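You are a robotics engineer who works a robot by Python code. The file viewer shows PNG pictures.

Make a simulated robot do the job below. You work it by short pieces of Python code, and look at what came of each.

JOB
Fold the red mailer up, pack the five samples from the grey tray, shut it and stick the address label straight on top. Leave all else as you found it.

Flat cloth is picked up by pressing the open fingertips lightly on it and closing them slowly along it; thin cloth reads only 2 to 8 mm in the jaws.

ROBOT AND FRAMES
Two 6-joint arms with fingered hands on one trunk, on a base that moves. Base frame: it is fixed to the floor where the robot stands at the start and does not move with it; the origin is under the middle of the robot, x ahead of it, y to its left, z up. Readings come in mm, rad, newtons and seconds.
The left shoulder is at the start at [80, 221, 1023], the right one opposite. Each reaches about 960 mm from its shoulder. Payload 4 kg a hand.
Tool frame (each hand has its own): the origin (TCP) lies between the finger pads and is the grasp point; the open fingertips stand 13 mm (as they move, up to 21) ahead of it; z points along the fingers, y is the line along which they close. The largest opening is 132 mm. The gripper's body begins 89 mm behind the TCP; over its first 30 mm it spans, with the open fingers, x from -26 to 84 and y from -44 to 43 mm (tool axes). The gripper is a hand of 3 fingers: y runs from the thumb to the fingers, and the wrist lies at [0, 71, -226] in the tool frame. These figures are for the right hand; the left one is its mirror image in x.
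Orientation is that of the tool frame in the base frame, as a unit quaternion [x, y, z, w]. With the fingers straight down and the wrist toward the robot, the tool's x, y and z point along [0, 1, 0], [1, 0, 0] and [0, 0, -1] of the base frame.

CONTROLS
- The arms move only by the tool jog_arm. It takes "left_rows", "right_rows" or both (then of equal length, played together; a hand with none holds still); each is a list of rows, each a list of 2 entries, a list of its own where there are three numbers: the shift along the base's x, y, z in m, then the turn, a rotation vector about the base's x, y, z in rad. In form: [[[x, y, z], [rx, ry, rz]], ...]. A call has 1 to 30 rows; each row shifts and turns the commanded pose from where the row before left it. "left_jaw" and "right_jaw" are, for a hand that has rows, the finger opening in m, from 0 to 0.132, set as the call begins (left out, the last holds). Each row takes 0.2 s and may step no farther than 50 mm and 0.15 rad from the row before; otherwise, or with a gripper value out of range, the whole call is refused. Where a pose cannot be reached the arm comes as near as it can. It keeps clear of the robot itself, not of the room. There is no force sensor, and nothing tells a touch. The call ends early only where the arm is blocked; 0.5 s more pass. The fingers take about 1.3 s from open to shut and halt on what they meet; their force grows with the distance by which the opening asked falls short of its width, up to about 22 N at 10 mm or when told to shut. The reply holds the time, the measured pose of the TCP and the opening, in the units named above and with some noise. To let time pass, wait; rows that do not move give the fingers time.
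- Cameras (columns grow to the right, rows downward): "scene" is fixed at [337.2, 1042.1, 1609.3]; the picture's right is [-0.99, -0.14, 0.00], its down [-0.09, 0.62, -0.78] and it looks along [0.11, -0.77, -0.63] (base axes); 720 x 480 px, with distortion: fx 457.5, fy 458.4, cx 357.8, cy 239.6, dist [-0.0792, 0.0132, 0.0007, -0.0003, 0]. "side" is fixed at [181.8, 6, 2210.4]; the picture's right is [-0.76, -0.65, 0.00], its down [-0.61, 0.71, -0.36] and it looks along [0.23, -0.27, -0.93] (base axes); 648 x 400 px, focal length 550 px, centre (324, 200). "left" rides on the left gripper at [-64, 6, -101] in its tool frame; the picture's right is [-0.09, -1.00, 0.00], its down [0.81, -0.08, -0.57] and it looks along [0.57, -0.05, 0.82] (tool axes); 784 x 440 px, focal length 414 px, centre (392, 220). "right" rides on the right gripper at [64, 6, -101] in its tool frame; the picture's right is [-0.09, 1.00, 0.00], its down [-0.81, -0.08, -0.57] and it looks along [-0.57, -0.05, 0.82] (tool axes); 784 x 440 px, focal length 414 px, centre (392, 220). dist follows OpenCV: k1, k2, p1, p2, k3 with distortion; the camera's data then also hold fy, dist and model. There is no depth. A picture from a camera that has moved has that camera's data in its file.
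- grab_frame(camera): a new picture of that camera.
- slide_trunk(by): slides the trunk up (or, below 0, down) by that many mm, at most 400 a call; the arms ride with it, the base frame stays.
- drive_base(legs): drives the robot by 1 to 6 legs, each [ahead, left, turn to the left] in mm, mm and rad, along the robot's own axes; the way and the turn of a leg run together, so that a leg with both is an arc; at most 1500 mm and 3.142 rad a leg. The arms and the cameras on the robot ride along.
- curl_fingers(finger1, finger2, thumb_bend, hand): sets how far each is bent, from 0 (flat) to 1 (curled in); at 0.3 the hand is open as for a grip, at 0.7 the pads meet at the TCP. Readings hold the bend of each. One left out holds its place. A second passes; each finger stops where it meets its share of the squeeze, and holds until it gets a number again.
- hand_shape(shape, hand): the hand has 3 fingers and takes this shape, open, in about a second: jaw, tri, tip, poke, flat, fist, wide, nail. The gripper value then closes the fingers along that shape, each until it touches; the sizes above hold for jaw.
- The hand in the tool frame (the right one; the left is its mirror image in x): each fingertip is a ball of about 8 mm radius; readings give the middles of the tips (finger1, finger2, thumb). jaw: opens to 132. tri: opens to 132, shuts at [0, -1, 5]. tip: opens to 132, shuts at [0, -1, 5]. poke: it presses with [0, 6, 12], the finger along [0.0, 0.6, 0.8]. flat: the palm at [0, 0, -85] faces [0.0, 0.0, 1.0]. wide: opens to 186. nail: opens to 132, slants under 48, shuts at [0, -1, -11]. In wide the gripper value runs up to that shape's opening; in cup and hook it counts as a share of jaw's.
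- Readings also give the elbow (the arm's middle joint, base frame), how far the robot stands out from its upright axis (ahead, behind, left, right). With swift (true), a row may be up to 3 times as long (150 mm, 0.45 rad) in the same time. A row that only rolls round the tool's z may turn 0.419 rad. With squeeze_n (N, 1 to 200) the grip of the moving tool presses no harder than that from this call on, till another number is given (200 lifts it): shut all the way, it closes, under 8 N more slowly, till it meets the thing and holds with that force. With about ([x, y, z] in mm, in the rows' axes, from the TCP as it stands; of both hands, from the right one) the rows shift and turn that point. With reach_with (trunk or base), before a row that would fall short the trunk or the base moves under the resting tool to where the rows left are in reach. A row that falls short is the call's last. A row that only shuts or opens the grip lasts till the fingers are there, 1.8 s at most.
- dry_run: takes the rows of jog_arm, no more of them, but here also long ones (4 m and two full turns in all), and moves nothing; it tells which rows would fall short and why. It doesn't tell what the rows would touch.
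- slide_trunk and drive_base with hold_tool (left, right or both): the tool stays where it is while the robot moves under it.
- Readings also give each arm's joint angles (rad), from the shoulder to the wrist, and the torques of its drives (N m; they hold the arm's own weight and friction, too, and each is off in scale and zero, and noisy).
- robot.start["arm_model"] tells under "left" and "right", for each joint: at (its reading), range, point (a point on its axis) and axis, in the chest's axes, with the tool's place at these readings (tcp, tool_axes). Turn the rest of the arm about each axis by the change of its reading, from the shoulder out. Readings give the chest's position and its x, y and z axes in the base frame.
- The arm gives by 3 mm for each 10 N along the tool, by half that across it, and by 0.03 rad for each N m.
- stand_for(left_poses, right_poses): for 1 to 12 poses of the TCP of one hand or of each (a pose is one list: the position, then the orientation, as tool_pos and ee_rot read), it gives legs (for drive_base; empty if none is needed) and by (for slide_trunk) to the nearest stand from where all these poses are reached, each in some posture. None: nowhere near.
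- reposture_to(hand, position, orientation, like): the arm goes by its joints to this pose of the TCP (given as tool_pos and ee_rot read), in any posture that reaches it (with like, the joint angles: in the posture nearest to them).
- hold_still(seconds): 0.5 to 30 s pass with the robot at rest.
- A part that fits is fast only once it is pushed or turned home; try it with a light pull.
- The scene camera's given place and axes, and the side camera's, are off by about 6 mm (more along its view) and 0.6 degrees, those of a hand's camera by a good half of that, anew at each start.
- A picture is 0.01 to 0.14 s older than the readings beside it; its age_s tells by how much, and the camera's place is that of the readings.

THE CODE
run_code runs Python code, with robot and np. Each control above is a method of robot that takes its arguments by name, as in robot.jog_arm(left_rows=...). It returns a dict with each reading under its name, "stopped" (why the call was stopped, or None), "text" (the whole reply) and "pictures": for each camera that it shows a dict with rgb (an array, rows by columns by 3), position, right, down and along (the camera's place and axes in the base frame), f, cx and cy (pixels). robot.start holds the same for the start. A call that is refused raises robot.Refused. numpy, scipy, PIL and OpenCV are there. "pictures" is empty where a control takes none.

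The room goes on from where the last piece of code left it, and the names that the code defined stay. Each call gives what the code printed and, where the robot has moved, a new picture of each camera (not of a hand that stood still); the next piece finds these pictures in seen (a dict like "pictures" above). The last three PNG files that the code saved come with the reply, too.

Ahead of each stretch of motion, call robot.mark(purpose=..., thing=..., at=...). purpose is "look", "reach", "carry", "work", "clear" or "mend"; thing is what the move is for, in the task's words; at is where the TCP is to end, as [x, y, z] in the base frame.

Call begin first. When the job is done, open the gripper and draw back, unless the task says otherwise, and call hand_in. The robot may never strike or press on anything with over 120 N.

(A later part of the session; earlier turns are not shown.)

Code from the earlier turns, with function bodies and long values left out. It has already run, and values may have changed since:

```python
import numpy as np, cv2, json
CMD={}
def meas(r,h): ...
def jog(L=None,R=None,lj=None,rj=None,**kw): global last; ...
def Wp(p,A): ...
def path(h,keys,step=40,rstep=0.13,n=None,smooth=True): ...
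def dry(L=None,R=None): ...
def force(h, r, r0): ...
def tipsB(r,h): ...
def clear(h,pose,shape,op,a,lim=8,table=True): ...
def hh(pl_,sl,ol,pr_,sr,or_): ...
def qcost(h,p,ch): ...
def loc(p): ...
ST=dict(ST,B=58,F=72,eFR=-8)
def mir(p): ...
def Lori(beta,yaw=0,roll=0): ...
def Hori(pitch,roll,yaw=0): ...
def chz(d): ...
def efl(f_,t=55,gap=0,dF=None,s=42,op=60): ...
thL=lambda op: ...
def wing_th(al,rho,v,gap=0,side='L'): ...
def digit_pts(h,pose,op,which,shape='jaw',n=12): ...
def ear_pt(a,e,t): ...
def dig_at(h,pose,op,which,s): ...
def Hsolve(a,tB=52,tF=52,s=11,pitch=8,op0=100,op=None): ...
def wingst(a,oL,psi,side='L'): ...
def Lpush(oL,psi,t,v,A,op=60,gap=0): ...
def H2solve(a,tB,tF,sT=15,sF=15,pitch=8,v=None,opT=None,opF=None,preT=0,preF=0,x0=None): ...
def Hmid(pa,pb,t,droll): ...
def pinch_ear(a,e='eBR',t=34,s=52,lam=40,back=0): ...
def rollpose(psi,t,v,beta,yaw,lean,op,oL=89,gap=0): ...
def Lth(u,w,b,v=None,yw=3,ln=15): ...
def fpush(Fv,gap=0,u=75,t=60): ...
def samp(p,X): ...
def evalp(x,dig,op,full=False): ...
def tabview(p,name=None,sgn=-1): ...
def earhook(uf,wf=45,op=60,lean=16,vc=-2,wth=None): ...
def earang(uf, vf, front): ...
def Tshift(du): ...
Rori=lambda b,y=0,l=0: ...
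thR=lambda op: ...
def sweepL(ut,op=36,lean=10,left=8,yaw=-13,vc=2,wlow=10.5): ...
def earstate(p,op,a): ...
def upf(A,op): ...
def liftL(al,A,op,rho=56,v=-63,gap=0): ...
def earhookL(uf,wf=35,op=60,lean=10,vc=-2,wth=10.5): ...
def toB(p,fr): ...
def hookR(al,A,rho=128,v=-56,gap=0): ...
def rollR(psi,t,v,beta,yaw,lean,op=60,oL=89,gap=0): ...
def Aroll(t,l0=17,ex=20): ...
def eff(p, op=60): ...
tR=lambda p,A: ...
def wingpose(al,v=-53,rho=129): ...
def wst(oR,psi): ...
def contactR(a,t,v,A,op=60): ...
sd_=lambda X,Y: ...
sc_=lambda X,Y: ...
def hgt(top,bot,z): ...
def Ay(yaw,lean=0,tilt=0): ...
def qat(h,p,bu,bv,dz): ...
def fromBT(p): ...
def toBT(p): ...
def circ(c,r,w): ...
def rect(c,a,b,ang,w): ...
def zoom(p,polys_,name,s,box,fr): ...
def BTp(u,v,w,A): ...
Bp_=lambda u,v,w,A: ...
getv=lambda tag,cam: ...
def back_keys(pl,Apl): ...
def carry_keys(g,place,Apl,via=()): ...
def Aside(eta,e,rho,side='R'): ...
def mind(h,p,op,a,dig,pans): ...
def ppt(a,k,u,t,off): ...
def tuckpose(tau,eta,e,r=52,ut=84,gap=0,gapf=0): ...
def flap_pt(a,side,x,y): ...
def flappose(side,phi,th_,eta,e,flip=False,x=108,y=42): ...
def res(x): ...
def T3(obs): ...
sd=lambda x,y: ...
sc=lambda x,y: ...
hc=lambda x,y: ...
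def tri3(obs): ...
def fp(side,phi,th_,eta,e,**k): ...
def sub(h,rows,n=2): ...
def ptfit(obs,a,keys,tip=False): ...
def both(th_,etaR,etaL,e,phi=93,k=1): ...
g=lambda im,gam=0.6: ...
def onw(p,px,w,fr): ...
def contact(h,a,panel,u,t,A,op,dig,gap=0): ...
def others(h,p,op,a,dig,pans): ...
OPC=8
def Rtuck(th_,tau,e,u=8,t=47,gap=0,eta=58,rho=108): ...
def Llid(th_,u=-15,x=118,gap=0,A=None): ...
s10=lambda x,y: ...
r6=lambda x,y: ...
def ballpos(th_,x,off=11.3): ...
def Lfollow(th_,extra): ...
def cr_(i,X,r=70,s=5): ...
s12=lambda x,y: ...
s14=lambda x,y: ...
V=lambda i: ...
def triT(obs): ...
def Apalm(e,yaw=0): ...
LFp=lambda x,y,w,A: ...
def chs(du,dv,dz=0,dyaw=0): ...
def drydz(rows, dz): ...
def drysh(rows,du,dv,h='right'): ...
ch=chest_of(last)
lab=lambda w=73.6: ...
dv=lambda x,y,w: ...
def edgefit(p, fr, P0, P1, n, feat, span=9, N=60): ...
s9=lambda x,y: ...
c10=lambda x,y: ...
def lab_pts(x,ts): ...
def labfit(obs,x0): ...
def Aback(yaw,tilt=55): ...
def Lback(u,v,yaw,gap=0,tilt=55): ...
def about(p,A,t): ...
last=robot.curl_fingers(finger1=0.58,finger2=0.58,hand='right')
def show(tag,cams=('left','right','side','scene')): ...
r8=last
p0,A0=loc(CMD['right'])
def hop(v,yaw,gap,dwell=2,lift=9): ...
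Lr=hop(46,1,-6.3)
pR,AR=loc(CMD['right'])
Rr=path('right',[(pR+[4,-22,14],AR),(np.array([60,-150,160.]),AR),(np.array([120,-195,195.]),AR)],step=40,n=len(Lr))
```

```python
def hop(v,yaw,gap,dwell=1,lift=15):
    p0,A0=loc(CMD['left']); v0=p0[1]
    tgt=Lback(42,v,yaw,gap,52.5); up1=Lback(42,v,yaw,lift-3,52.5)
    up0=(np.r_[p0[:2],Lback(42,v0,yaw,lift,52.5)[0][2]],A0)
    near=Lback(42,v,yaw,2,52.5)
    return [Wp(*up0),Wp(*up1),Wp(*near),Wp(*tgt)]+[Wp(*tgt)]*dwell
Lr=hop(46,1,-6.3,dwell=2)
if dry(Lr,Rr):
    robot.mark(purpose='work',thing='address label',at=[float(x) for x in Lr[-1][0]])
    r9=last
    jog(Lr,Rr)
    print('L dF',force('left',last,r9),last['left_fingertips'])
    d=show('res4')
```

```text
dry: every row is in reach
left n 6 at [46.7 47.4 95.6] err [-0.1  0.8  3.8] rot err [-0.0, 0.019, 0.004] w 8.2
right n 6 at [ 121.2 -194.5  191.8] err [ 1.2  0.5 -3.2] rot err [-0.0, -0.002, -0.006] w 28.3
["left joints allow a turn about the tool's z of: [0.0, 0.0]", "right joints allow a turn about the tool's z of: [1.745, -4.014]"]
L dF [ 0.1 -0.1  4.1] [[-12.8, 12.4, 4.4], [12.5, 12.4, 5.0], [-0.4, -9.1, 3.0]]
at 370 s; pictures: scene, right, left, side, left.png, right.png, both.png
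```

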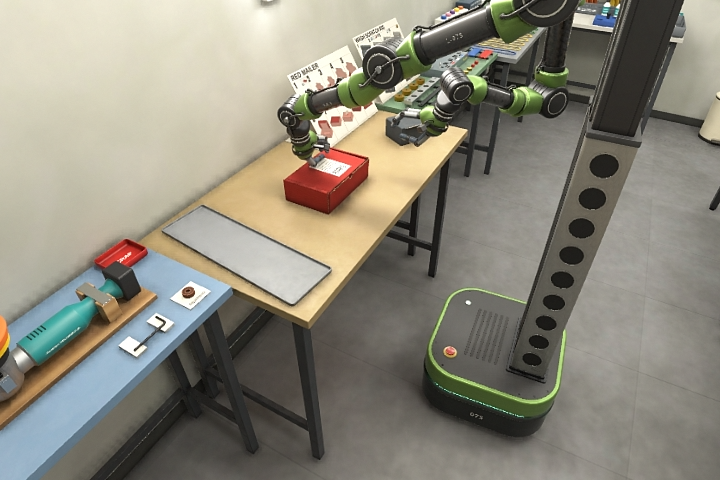

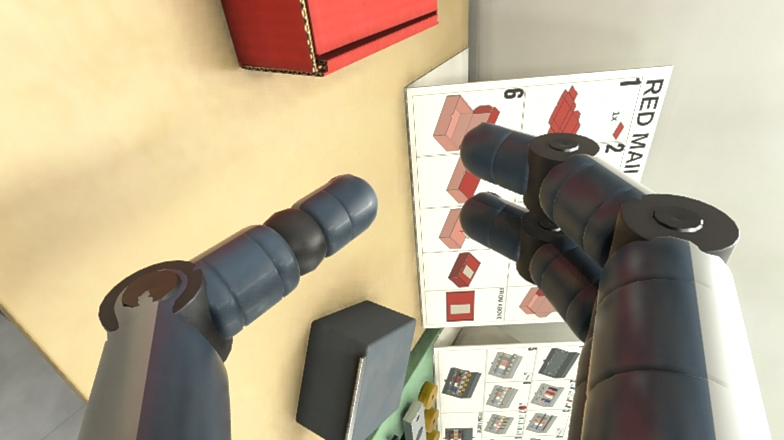

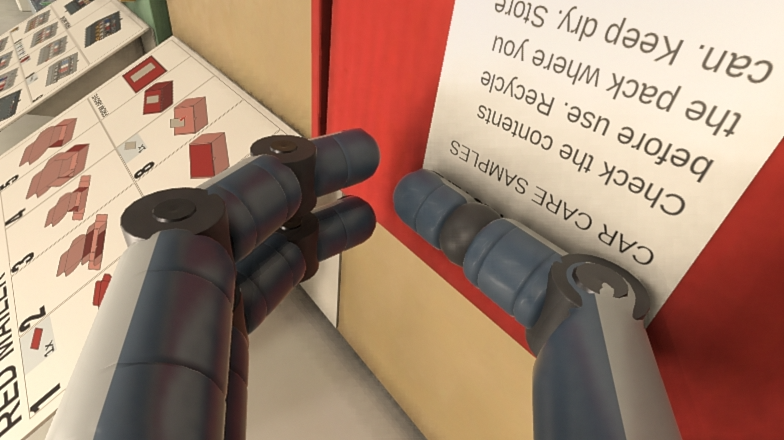

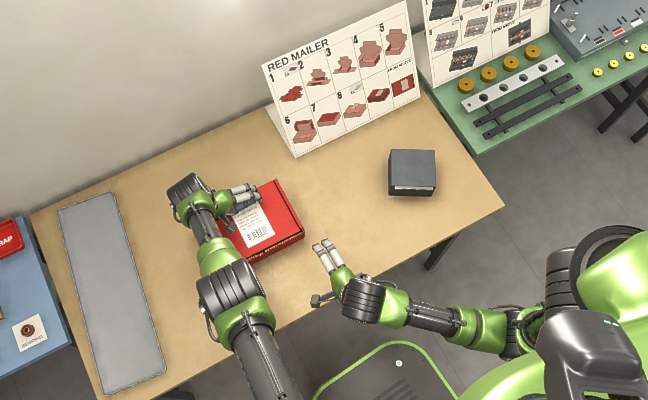

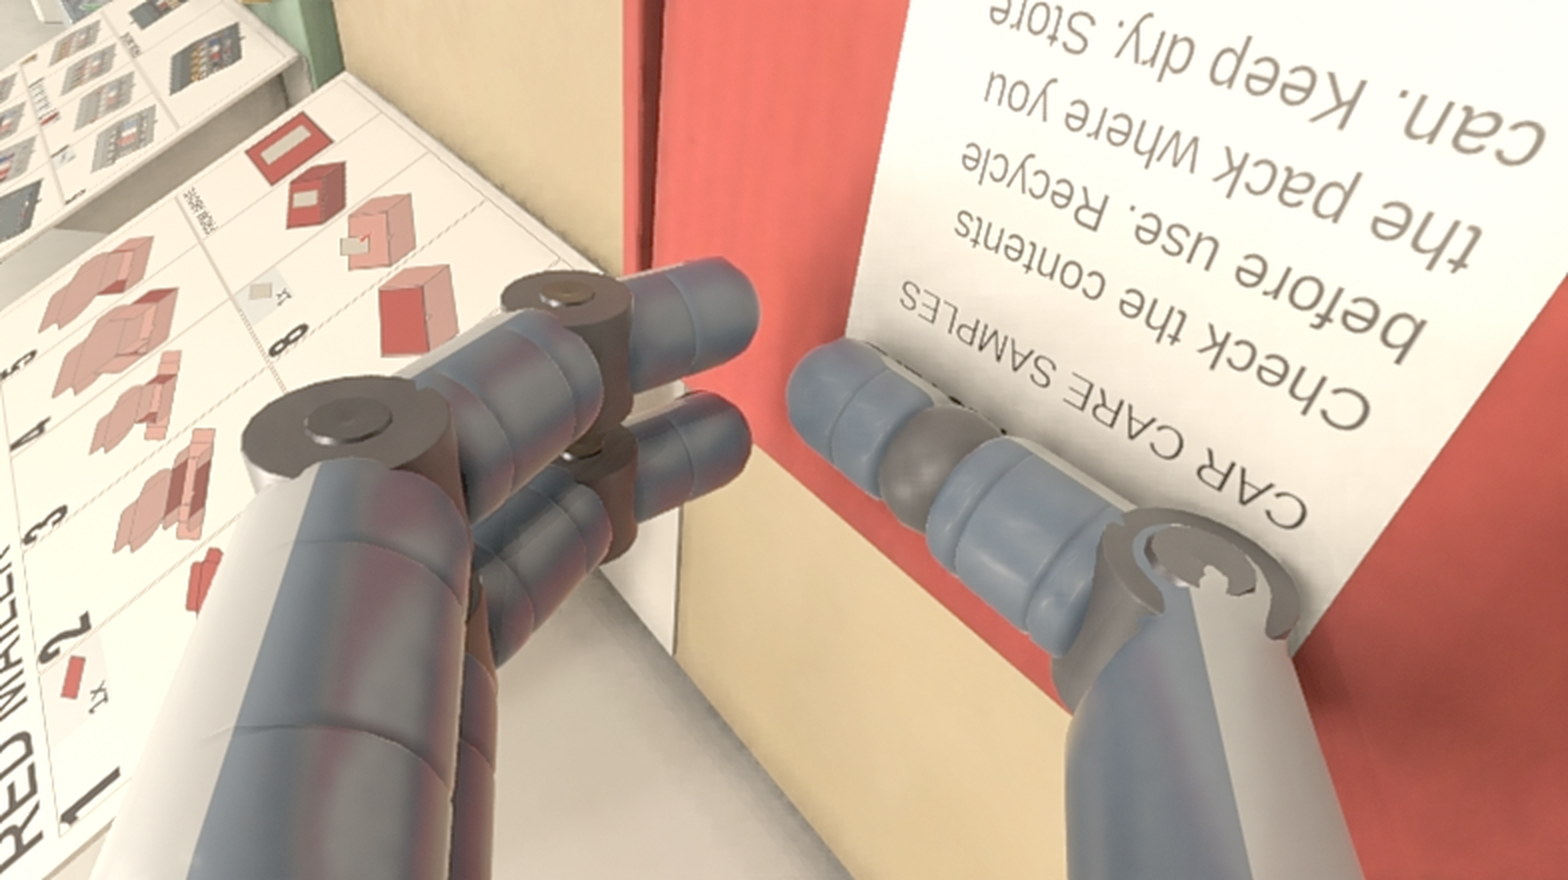

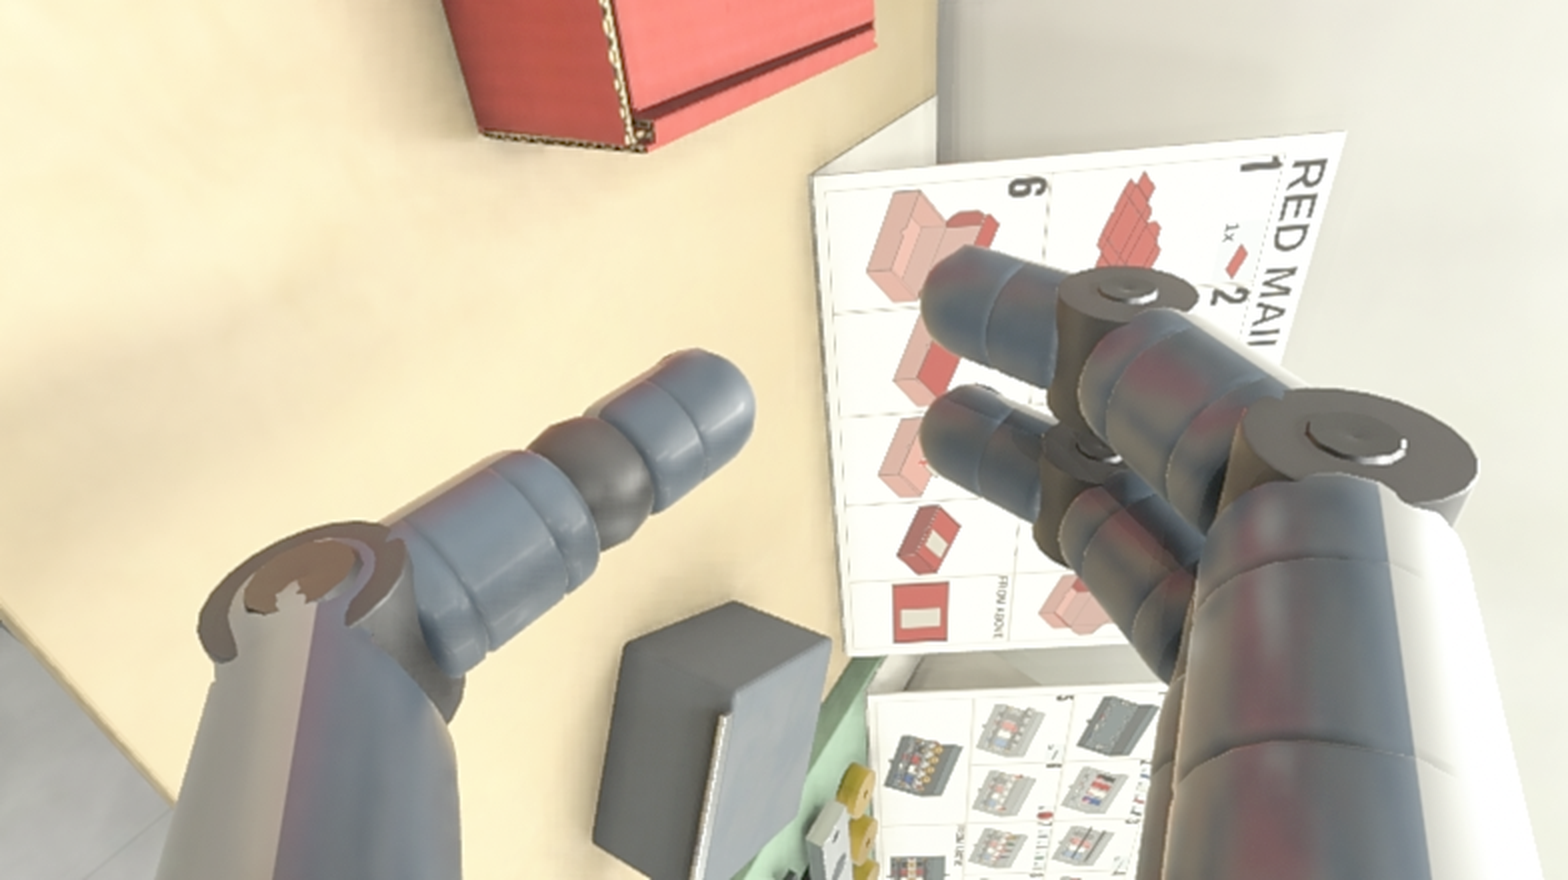

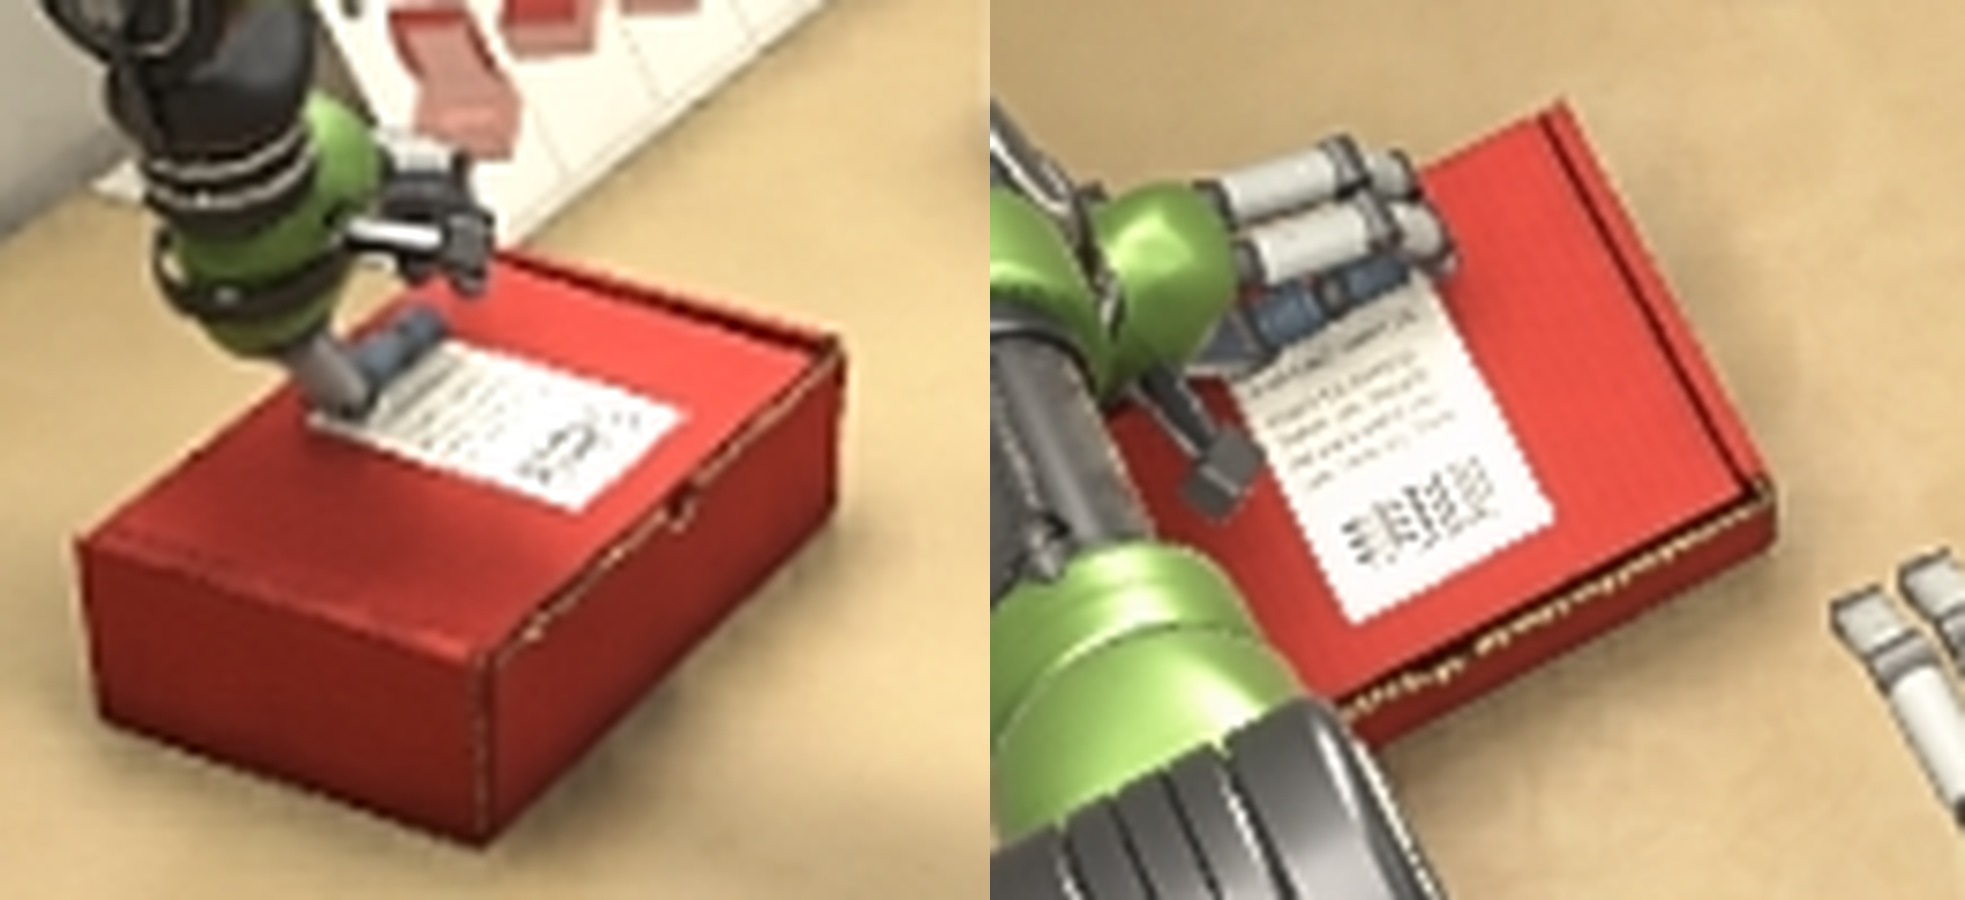

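```python
r10=last
out=[]
for v,yaw,gp in [(23,0,-7),(0,0,-7),(-23,0,-7),(-46,0,-7.5)]:
    Lr=hop(v,yaw,gp,dwell=1,lift=13)
    if not dry(Lr): break
    robot.mark(purpose='work',thing='address label',at=[float(x) for x in Lr[-1][0]])
    jog(Lr)
    print(v,'dF vs first press',force('left',last,r9),tipsB(last,'left')[2],last['chest position'])
    if last['stopped']: break
d=show('res5')
```

```text
dry: every row is in reach
left n 5 at [46.  22.8 95.1] err [-0.8 -0.8  4.6] rot err [0.002, 0.016, 0.005] w 7.6
["left joints allow a turn about the tool's z of: [1.222, -0.175]"]
23 dF vs first press [-0.4  0.7  3.9] [42.7 22.4 86.1] [-16.5, -105.8, 1463.0]
dry: every row is in reach
left n 5 at [47.   1.2 93.8] err [0.1 0.6 3.9] rot err [0.004, 0.014, 0.007] w 8.5
["left joints allow a turn about the tool's z of: [1.222, -0.524]"]
0 dF vs first press [ 0.5 -0.4  3.5] [43.7  0.8 84.8] [-16.3, -105.8, 1463.0]
dry: every row is in reach
left n 5 at [ 45.8 -23.3  94. ] err [-1.  -0.9  4.7] rot err [0.004, 0.014, 0.007] w 8.6
["left joints allow a turn about the tool's z of: [1.222, -0.698]"]
-23 dF vs first press [ 0.2 -1.   2.9] [ 42.5 -23.7  85. ] [-16.3, -105.9, 1463.0]
dry: every row is in reach
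left n 5 at [ 46.5 -46.5  92.6] err [-0.3 -1.1  4.4] rot err [0.003, 0.014, 0.003] w 8.6
["left joints allow a turn about the tool's z of: [1.222, -1.047]"]
-46 dF vs first press [-0.2 -1.8  1.7] [ 43.2 -46.9  83.6] [-16.3, -105.8, 1463.0]
at 377 s; pictures: scene, left, side, left.png, right.png, both.png
```

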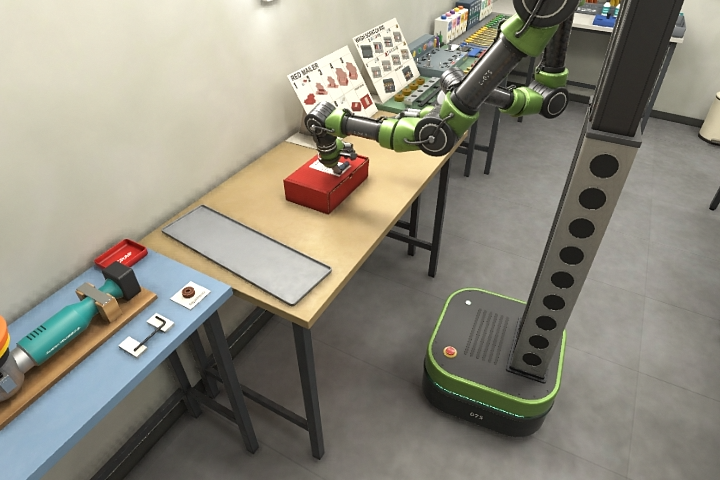

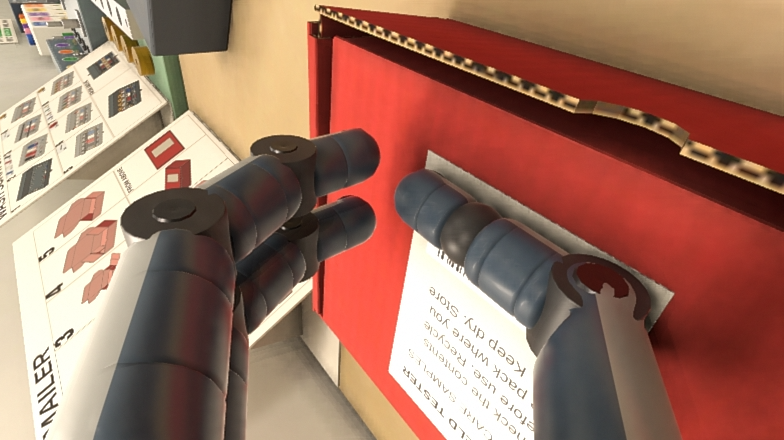

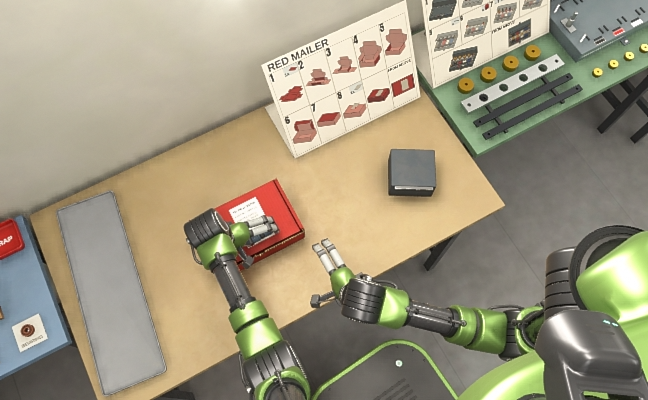

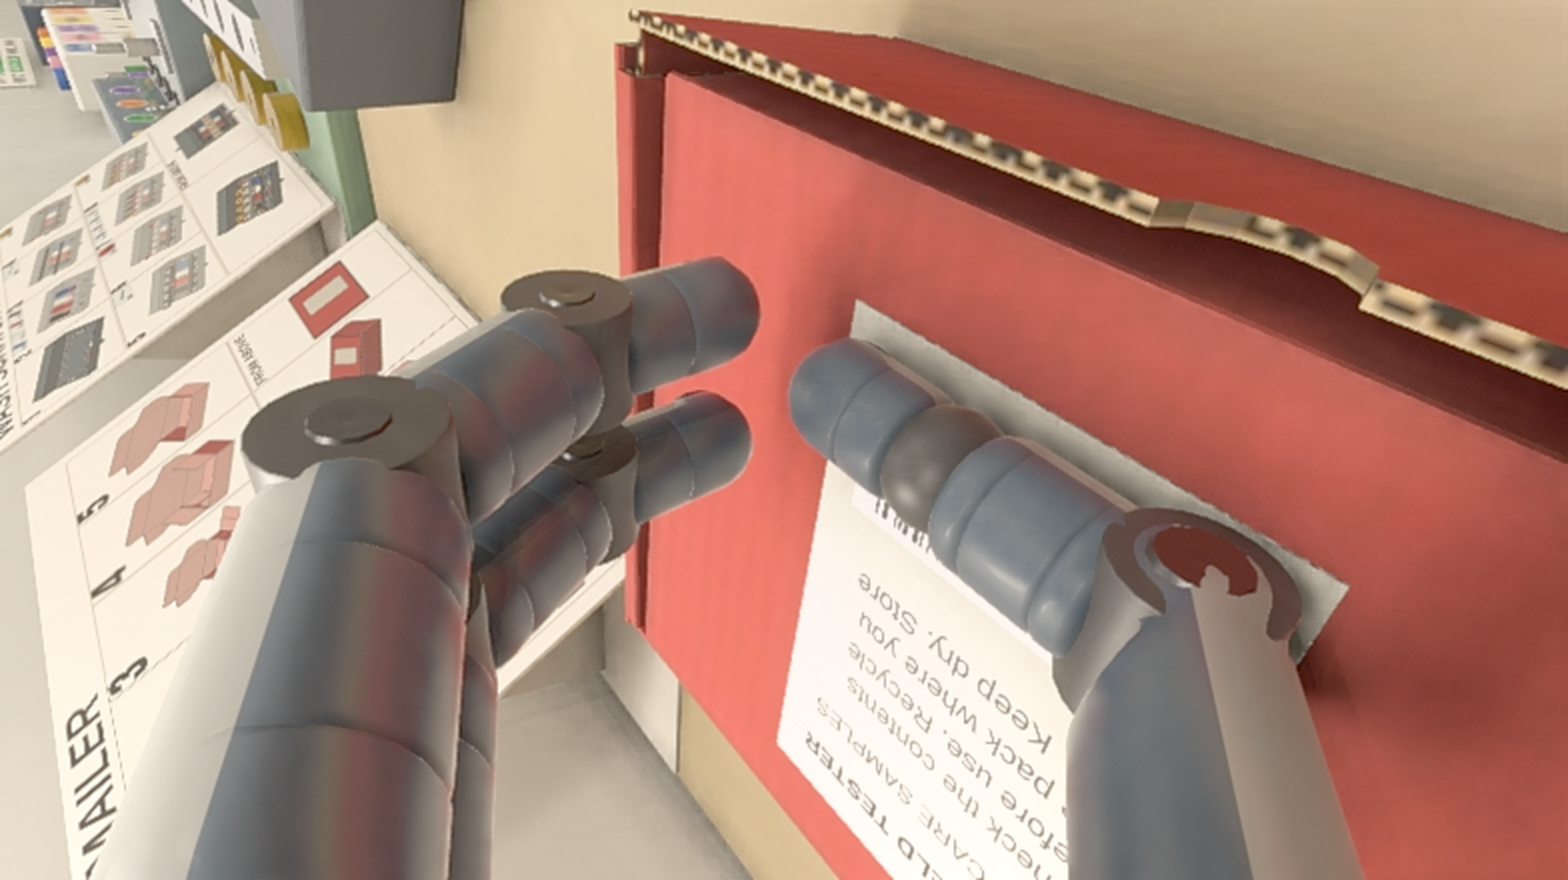

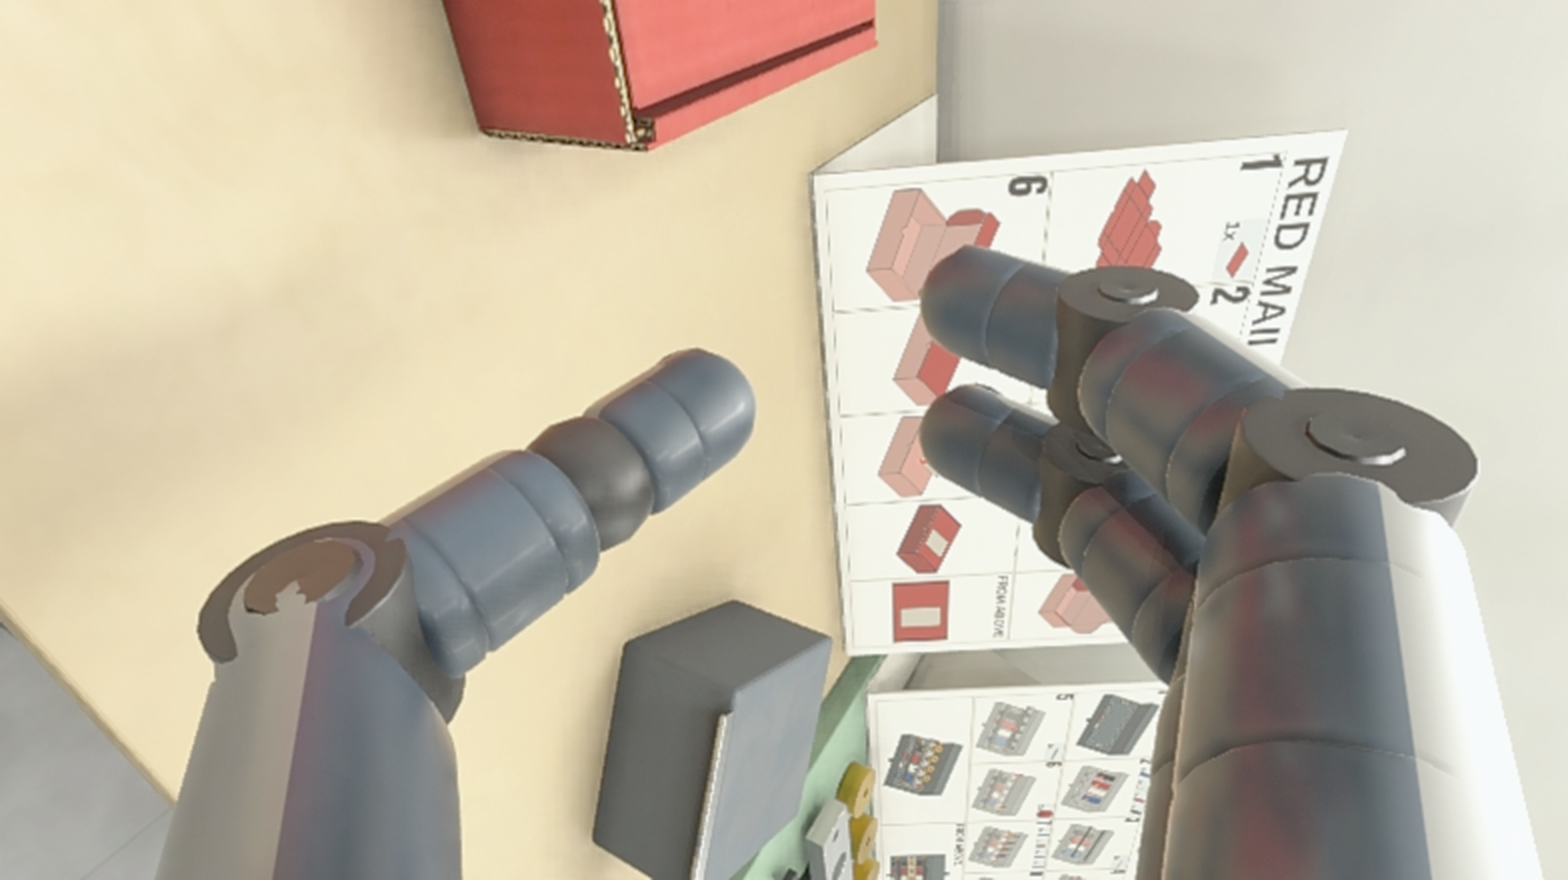

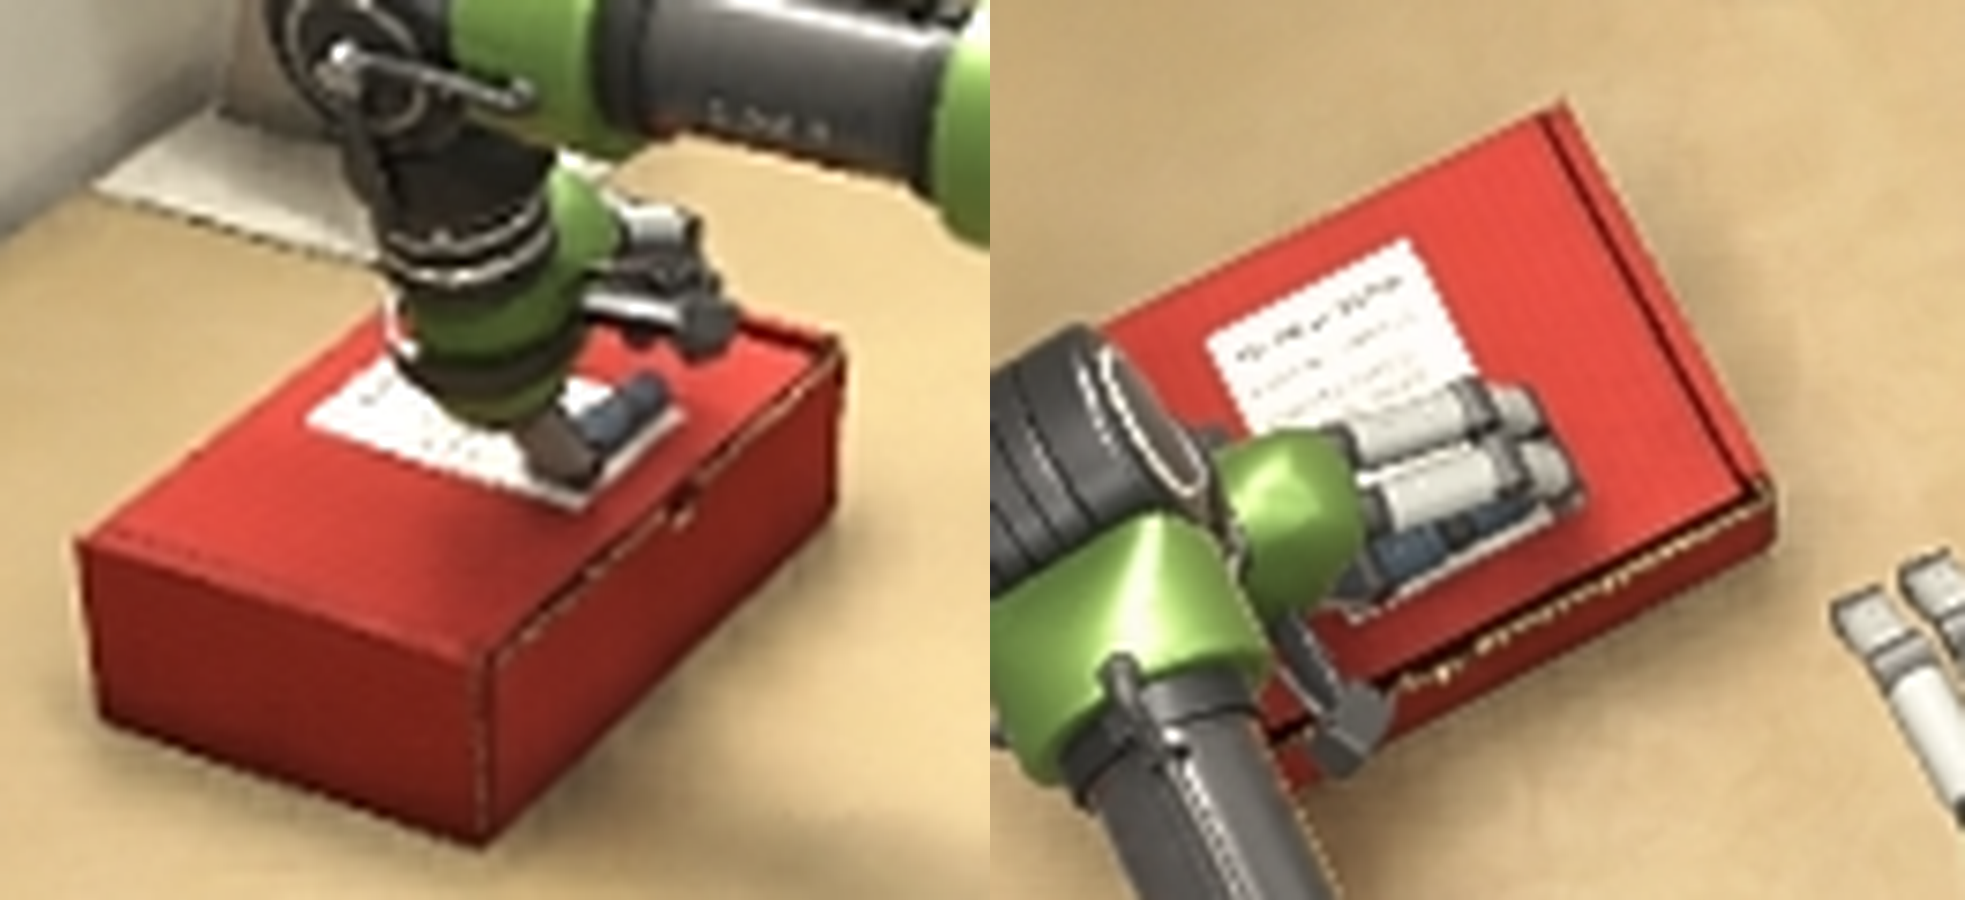

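```python
r11=last
pL,AL=loc(CMD['left'])
Lr=[Wp(pL+[0,0,14],AL),Wp(pL+[-2,-3,32],AL)]
robot.mark(purpose='clear',thing='address label',at=[float(x) for x in Lr[-1][0]])
dry(Lr); jog(Lr)
print('press force was',force('left',r11,last), 'first', force('left',r9,last), last['left_fingertips'], r11['left_fingertips'])
d=show('res6')
```

```text
dry: every row is in reach
left n 2 at [ 45.5 -49.6 120.9] err [ 0.7 -1.3  0.7] rot err [-0.0, 0.006, 0.0] w 9.1
["left joints allow a turn about the tool's z of: [1.396, -0.873]"]
press force was [  0.6   1.2 -10.1] first [  0.2   2.3 -10.9] [[-12.8, 12.4, 4.4], [12.5, 12.4, 5.0], [-0.3, -13.8, 4.2]] [[-12.8, 12.4, 4.4], [12.5, 12.4, 5.0], [-0.4, -9.1, 3.0]]
at 378 s; pictures: scene, left, side, left.png, right.png, both.png
```

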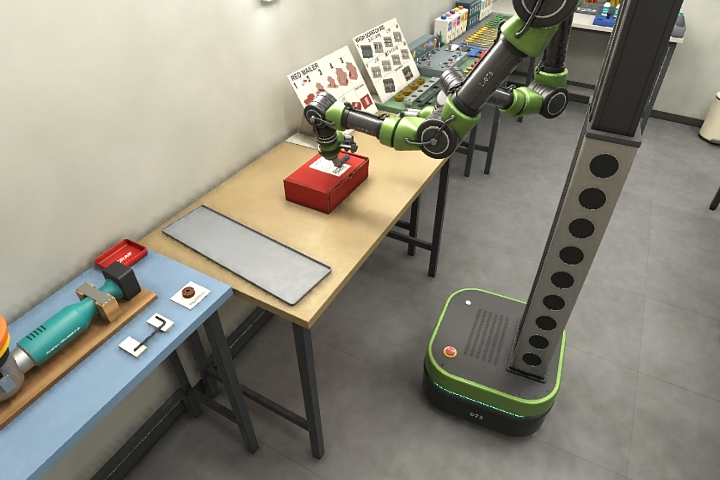

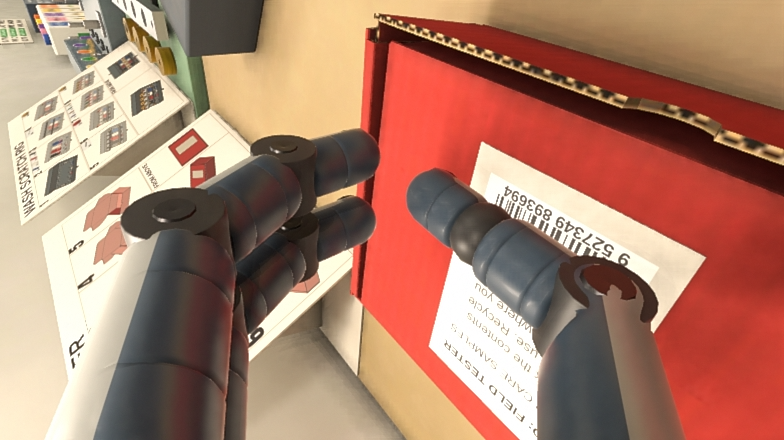

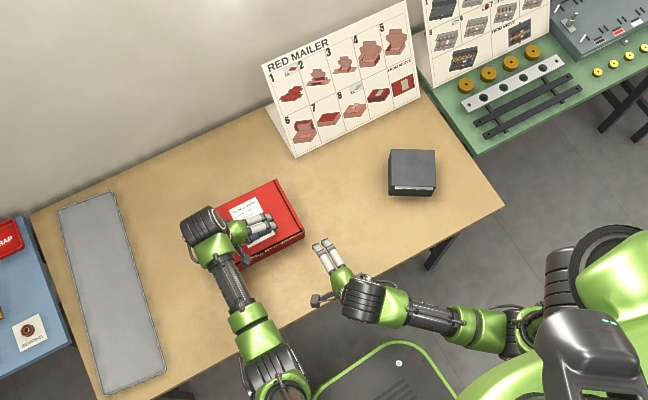

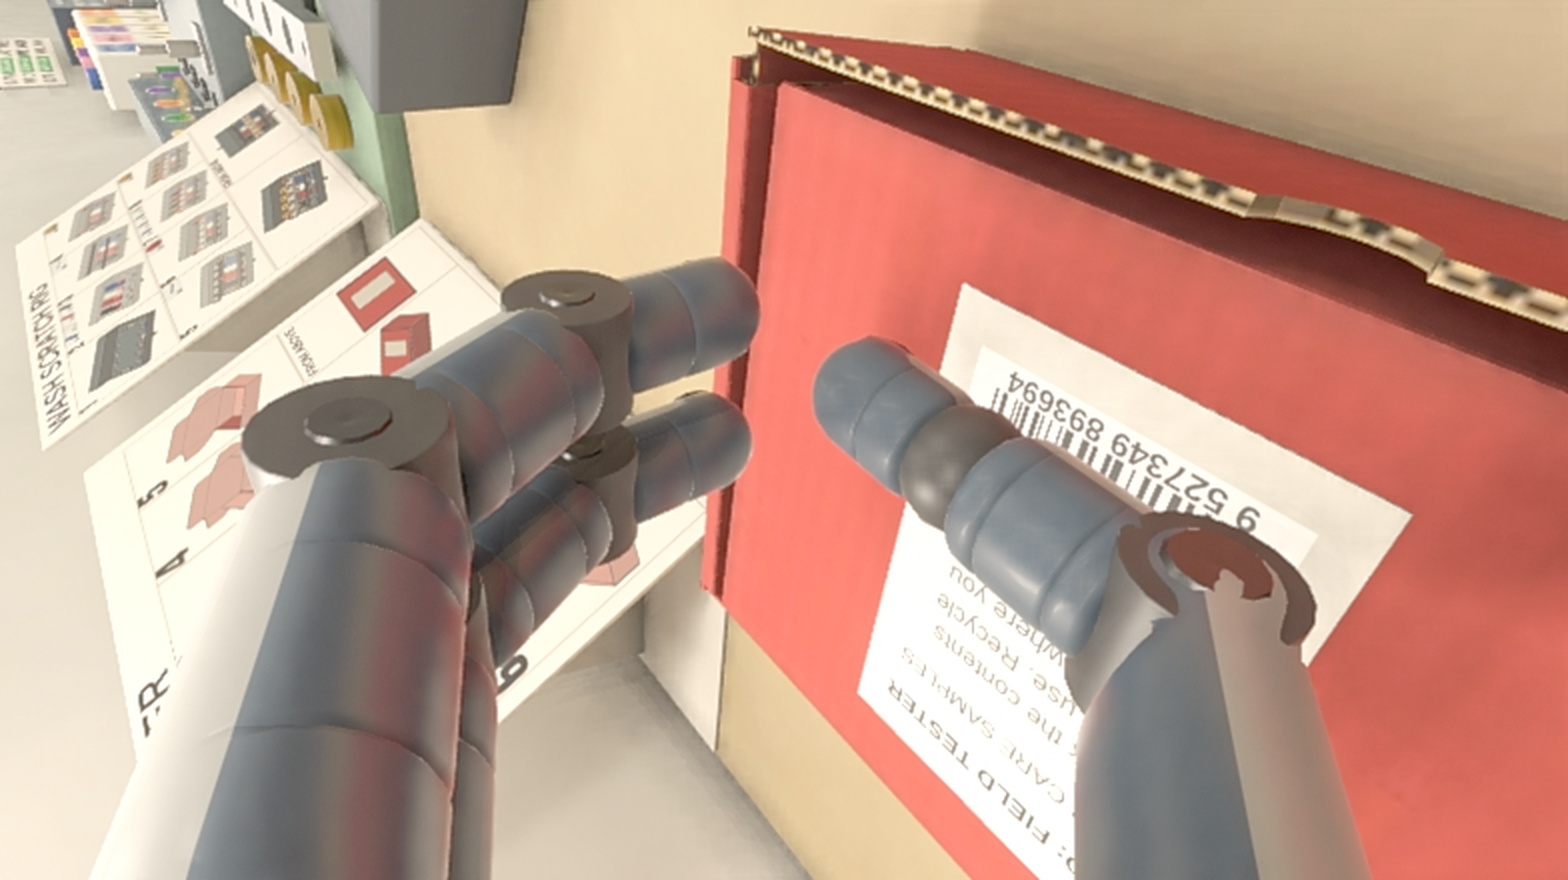

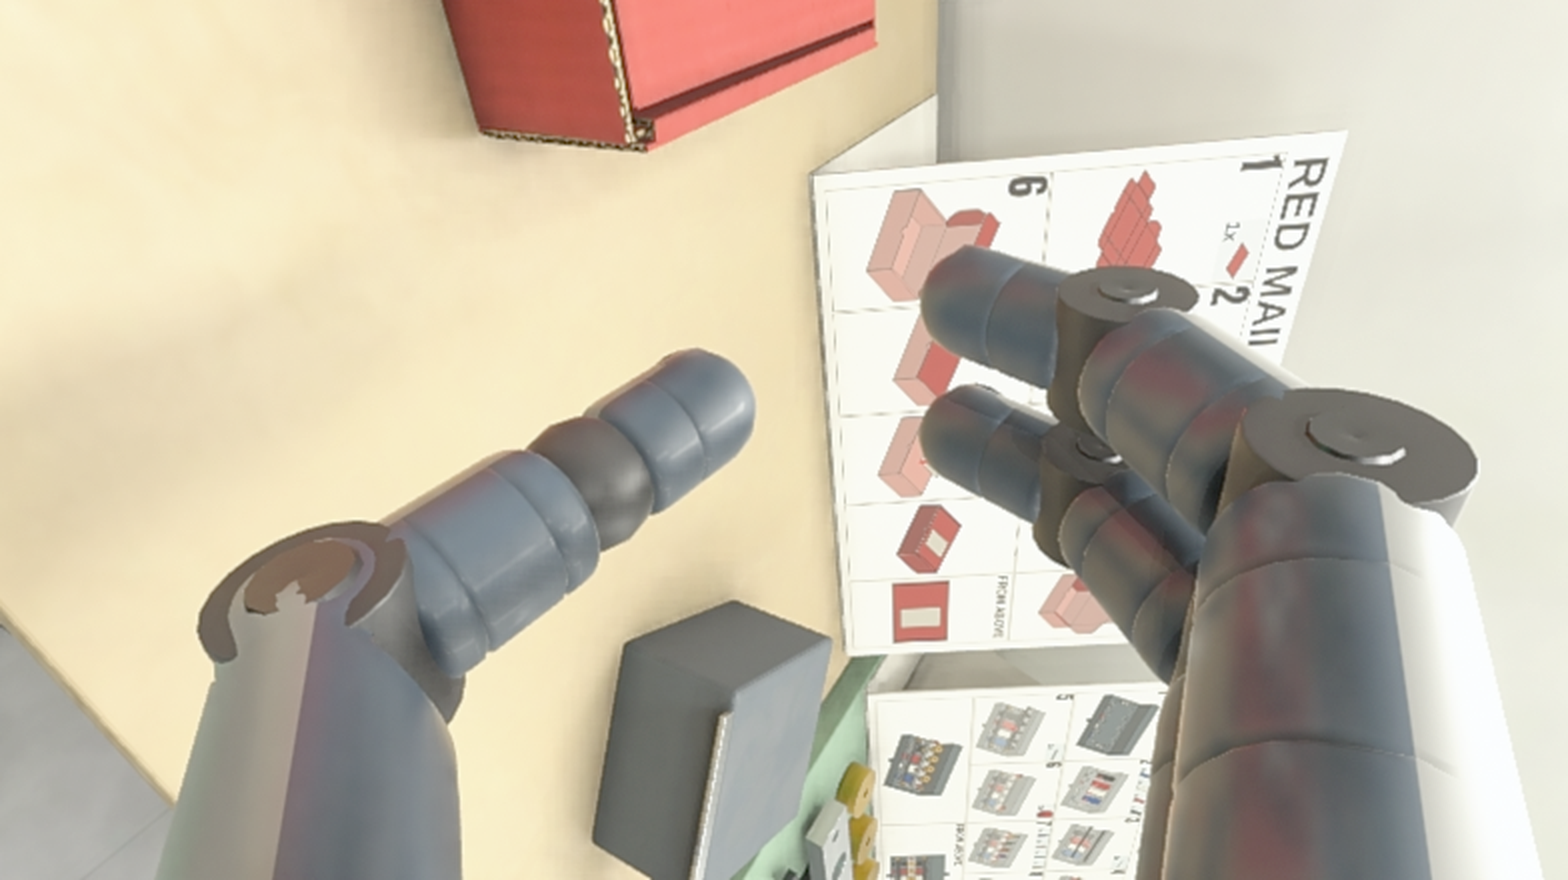

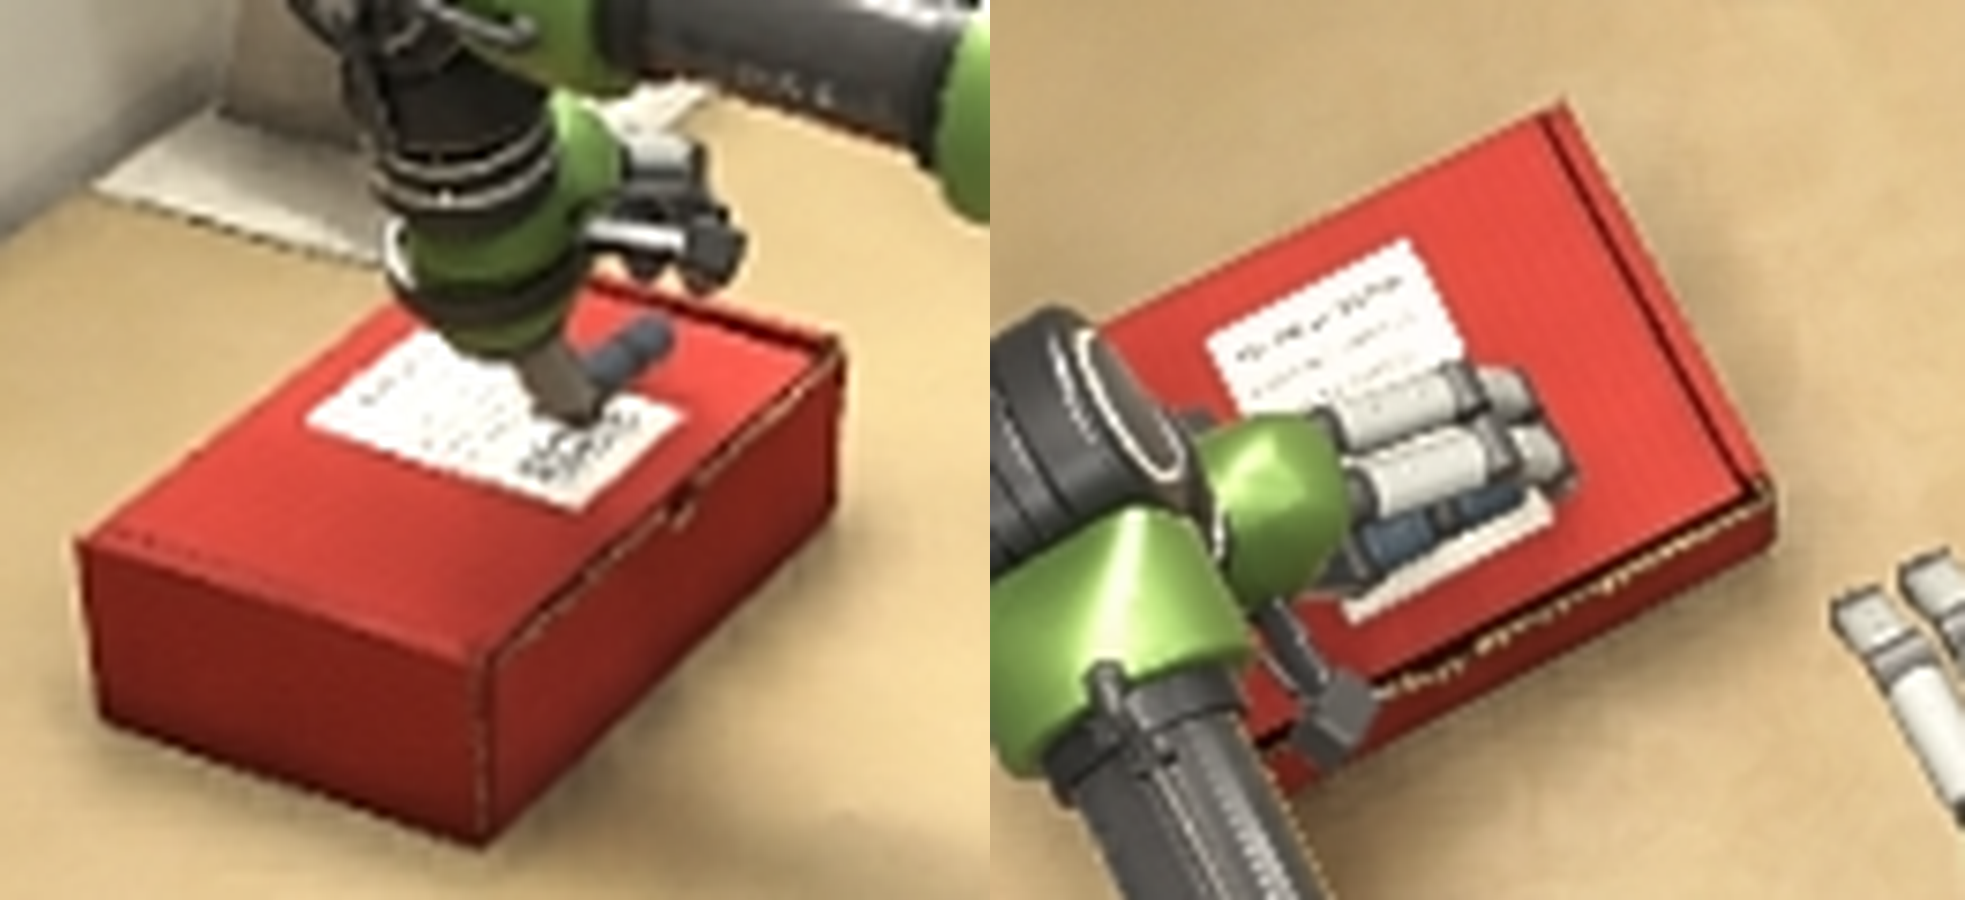

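```python
pL,AL=loc(CMD['left']); pR,AR=loc(CMD['right'])
Lr=path('left',[(pL+[-14,-10,40],AL),(np.array([-50,-115,205.]),AL),(np.array([-150,-175,230.]),AL)],step=42)
Rr=path('right',[(pR+[30,-45,25],AR)],n=len(Lr))
print([loc(l)[0].round() .tolist() for l in Lr], min(hh(l,'jaw',100,r,'jaw',100)[0] for l,r in zip(Lr,Rr)))
print([clear('left',loc(l),'jaw',90,ST,15) for l in Lr])
if dry(Lr,Rr):
    robot.mark(purpose='clear',thing='red mailer',at=[float(x) for x in Lr[-1][0]])
    jog(Lr,Rr,lj=90,rj=90)
    d=show('fin1')
```

```text
[[33.0, -57.0, 156.0], [8.0, -75.0, 179.0], [-21.0, -95.0, 194.0], [-52.0, -116.0, 206.0], [-84.0, -136.0, 216.0], [-117.0, -156.0, 224.0], [-150.0, -175.0, 230.0]] 98
[{}, {}, {}, {}, {}, {}, {}]
dry: left hand would fall short: row 5, 6, 7 (row 5: joint 5 at its end (1 is at the shoulder); short by 16.0 mm and 0.0 rad; the last pose is in reach with the trunk moved by 50.0 mm; with reach_with the robot looks for a place from which the rows are in reach)
left fingertips at the last pose, as now bent (base frame): [[500.0, -6.0, 1038.0], [522.0, -14.0, 1038.0], [517.0, 5.0, 1019.0]]
right fingertips at the last pose, as now bent (base frame): [[369.0, -254.0, 1042.0], [361.0, -276.0, 1042.0], [341.0, -256.0, 1009.0]]
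at 378 s; pictures: scene, side
```

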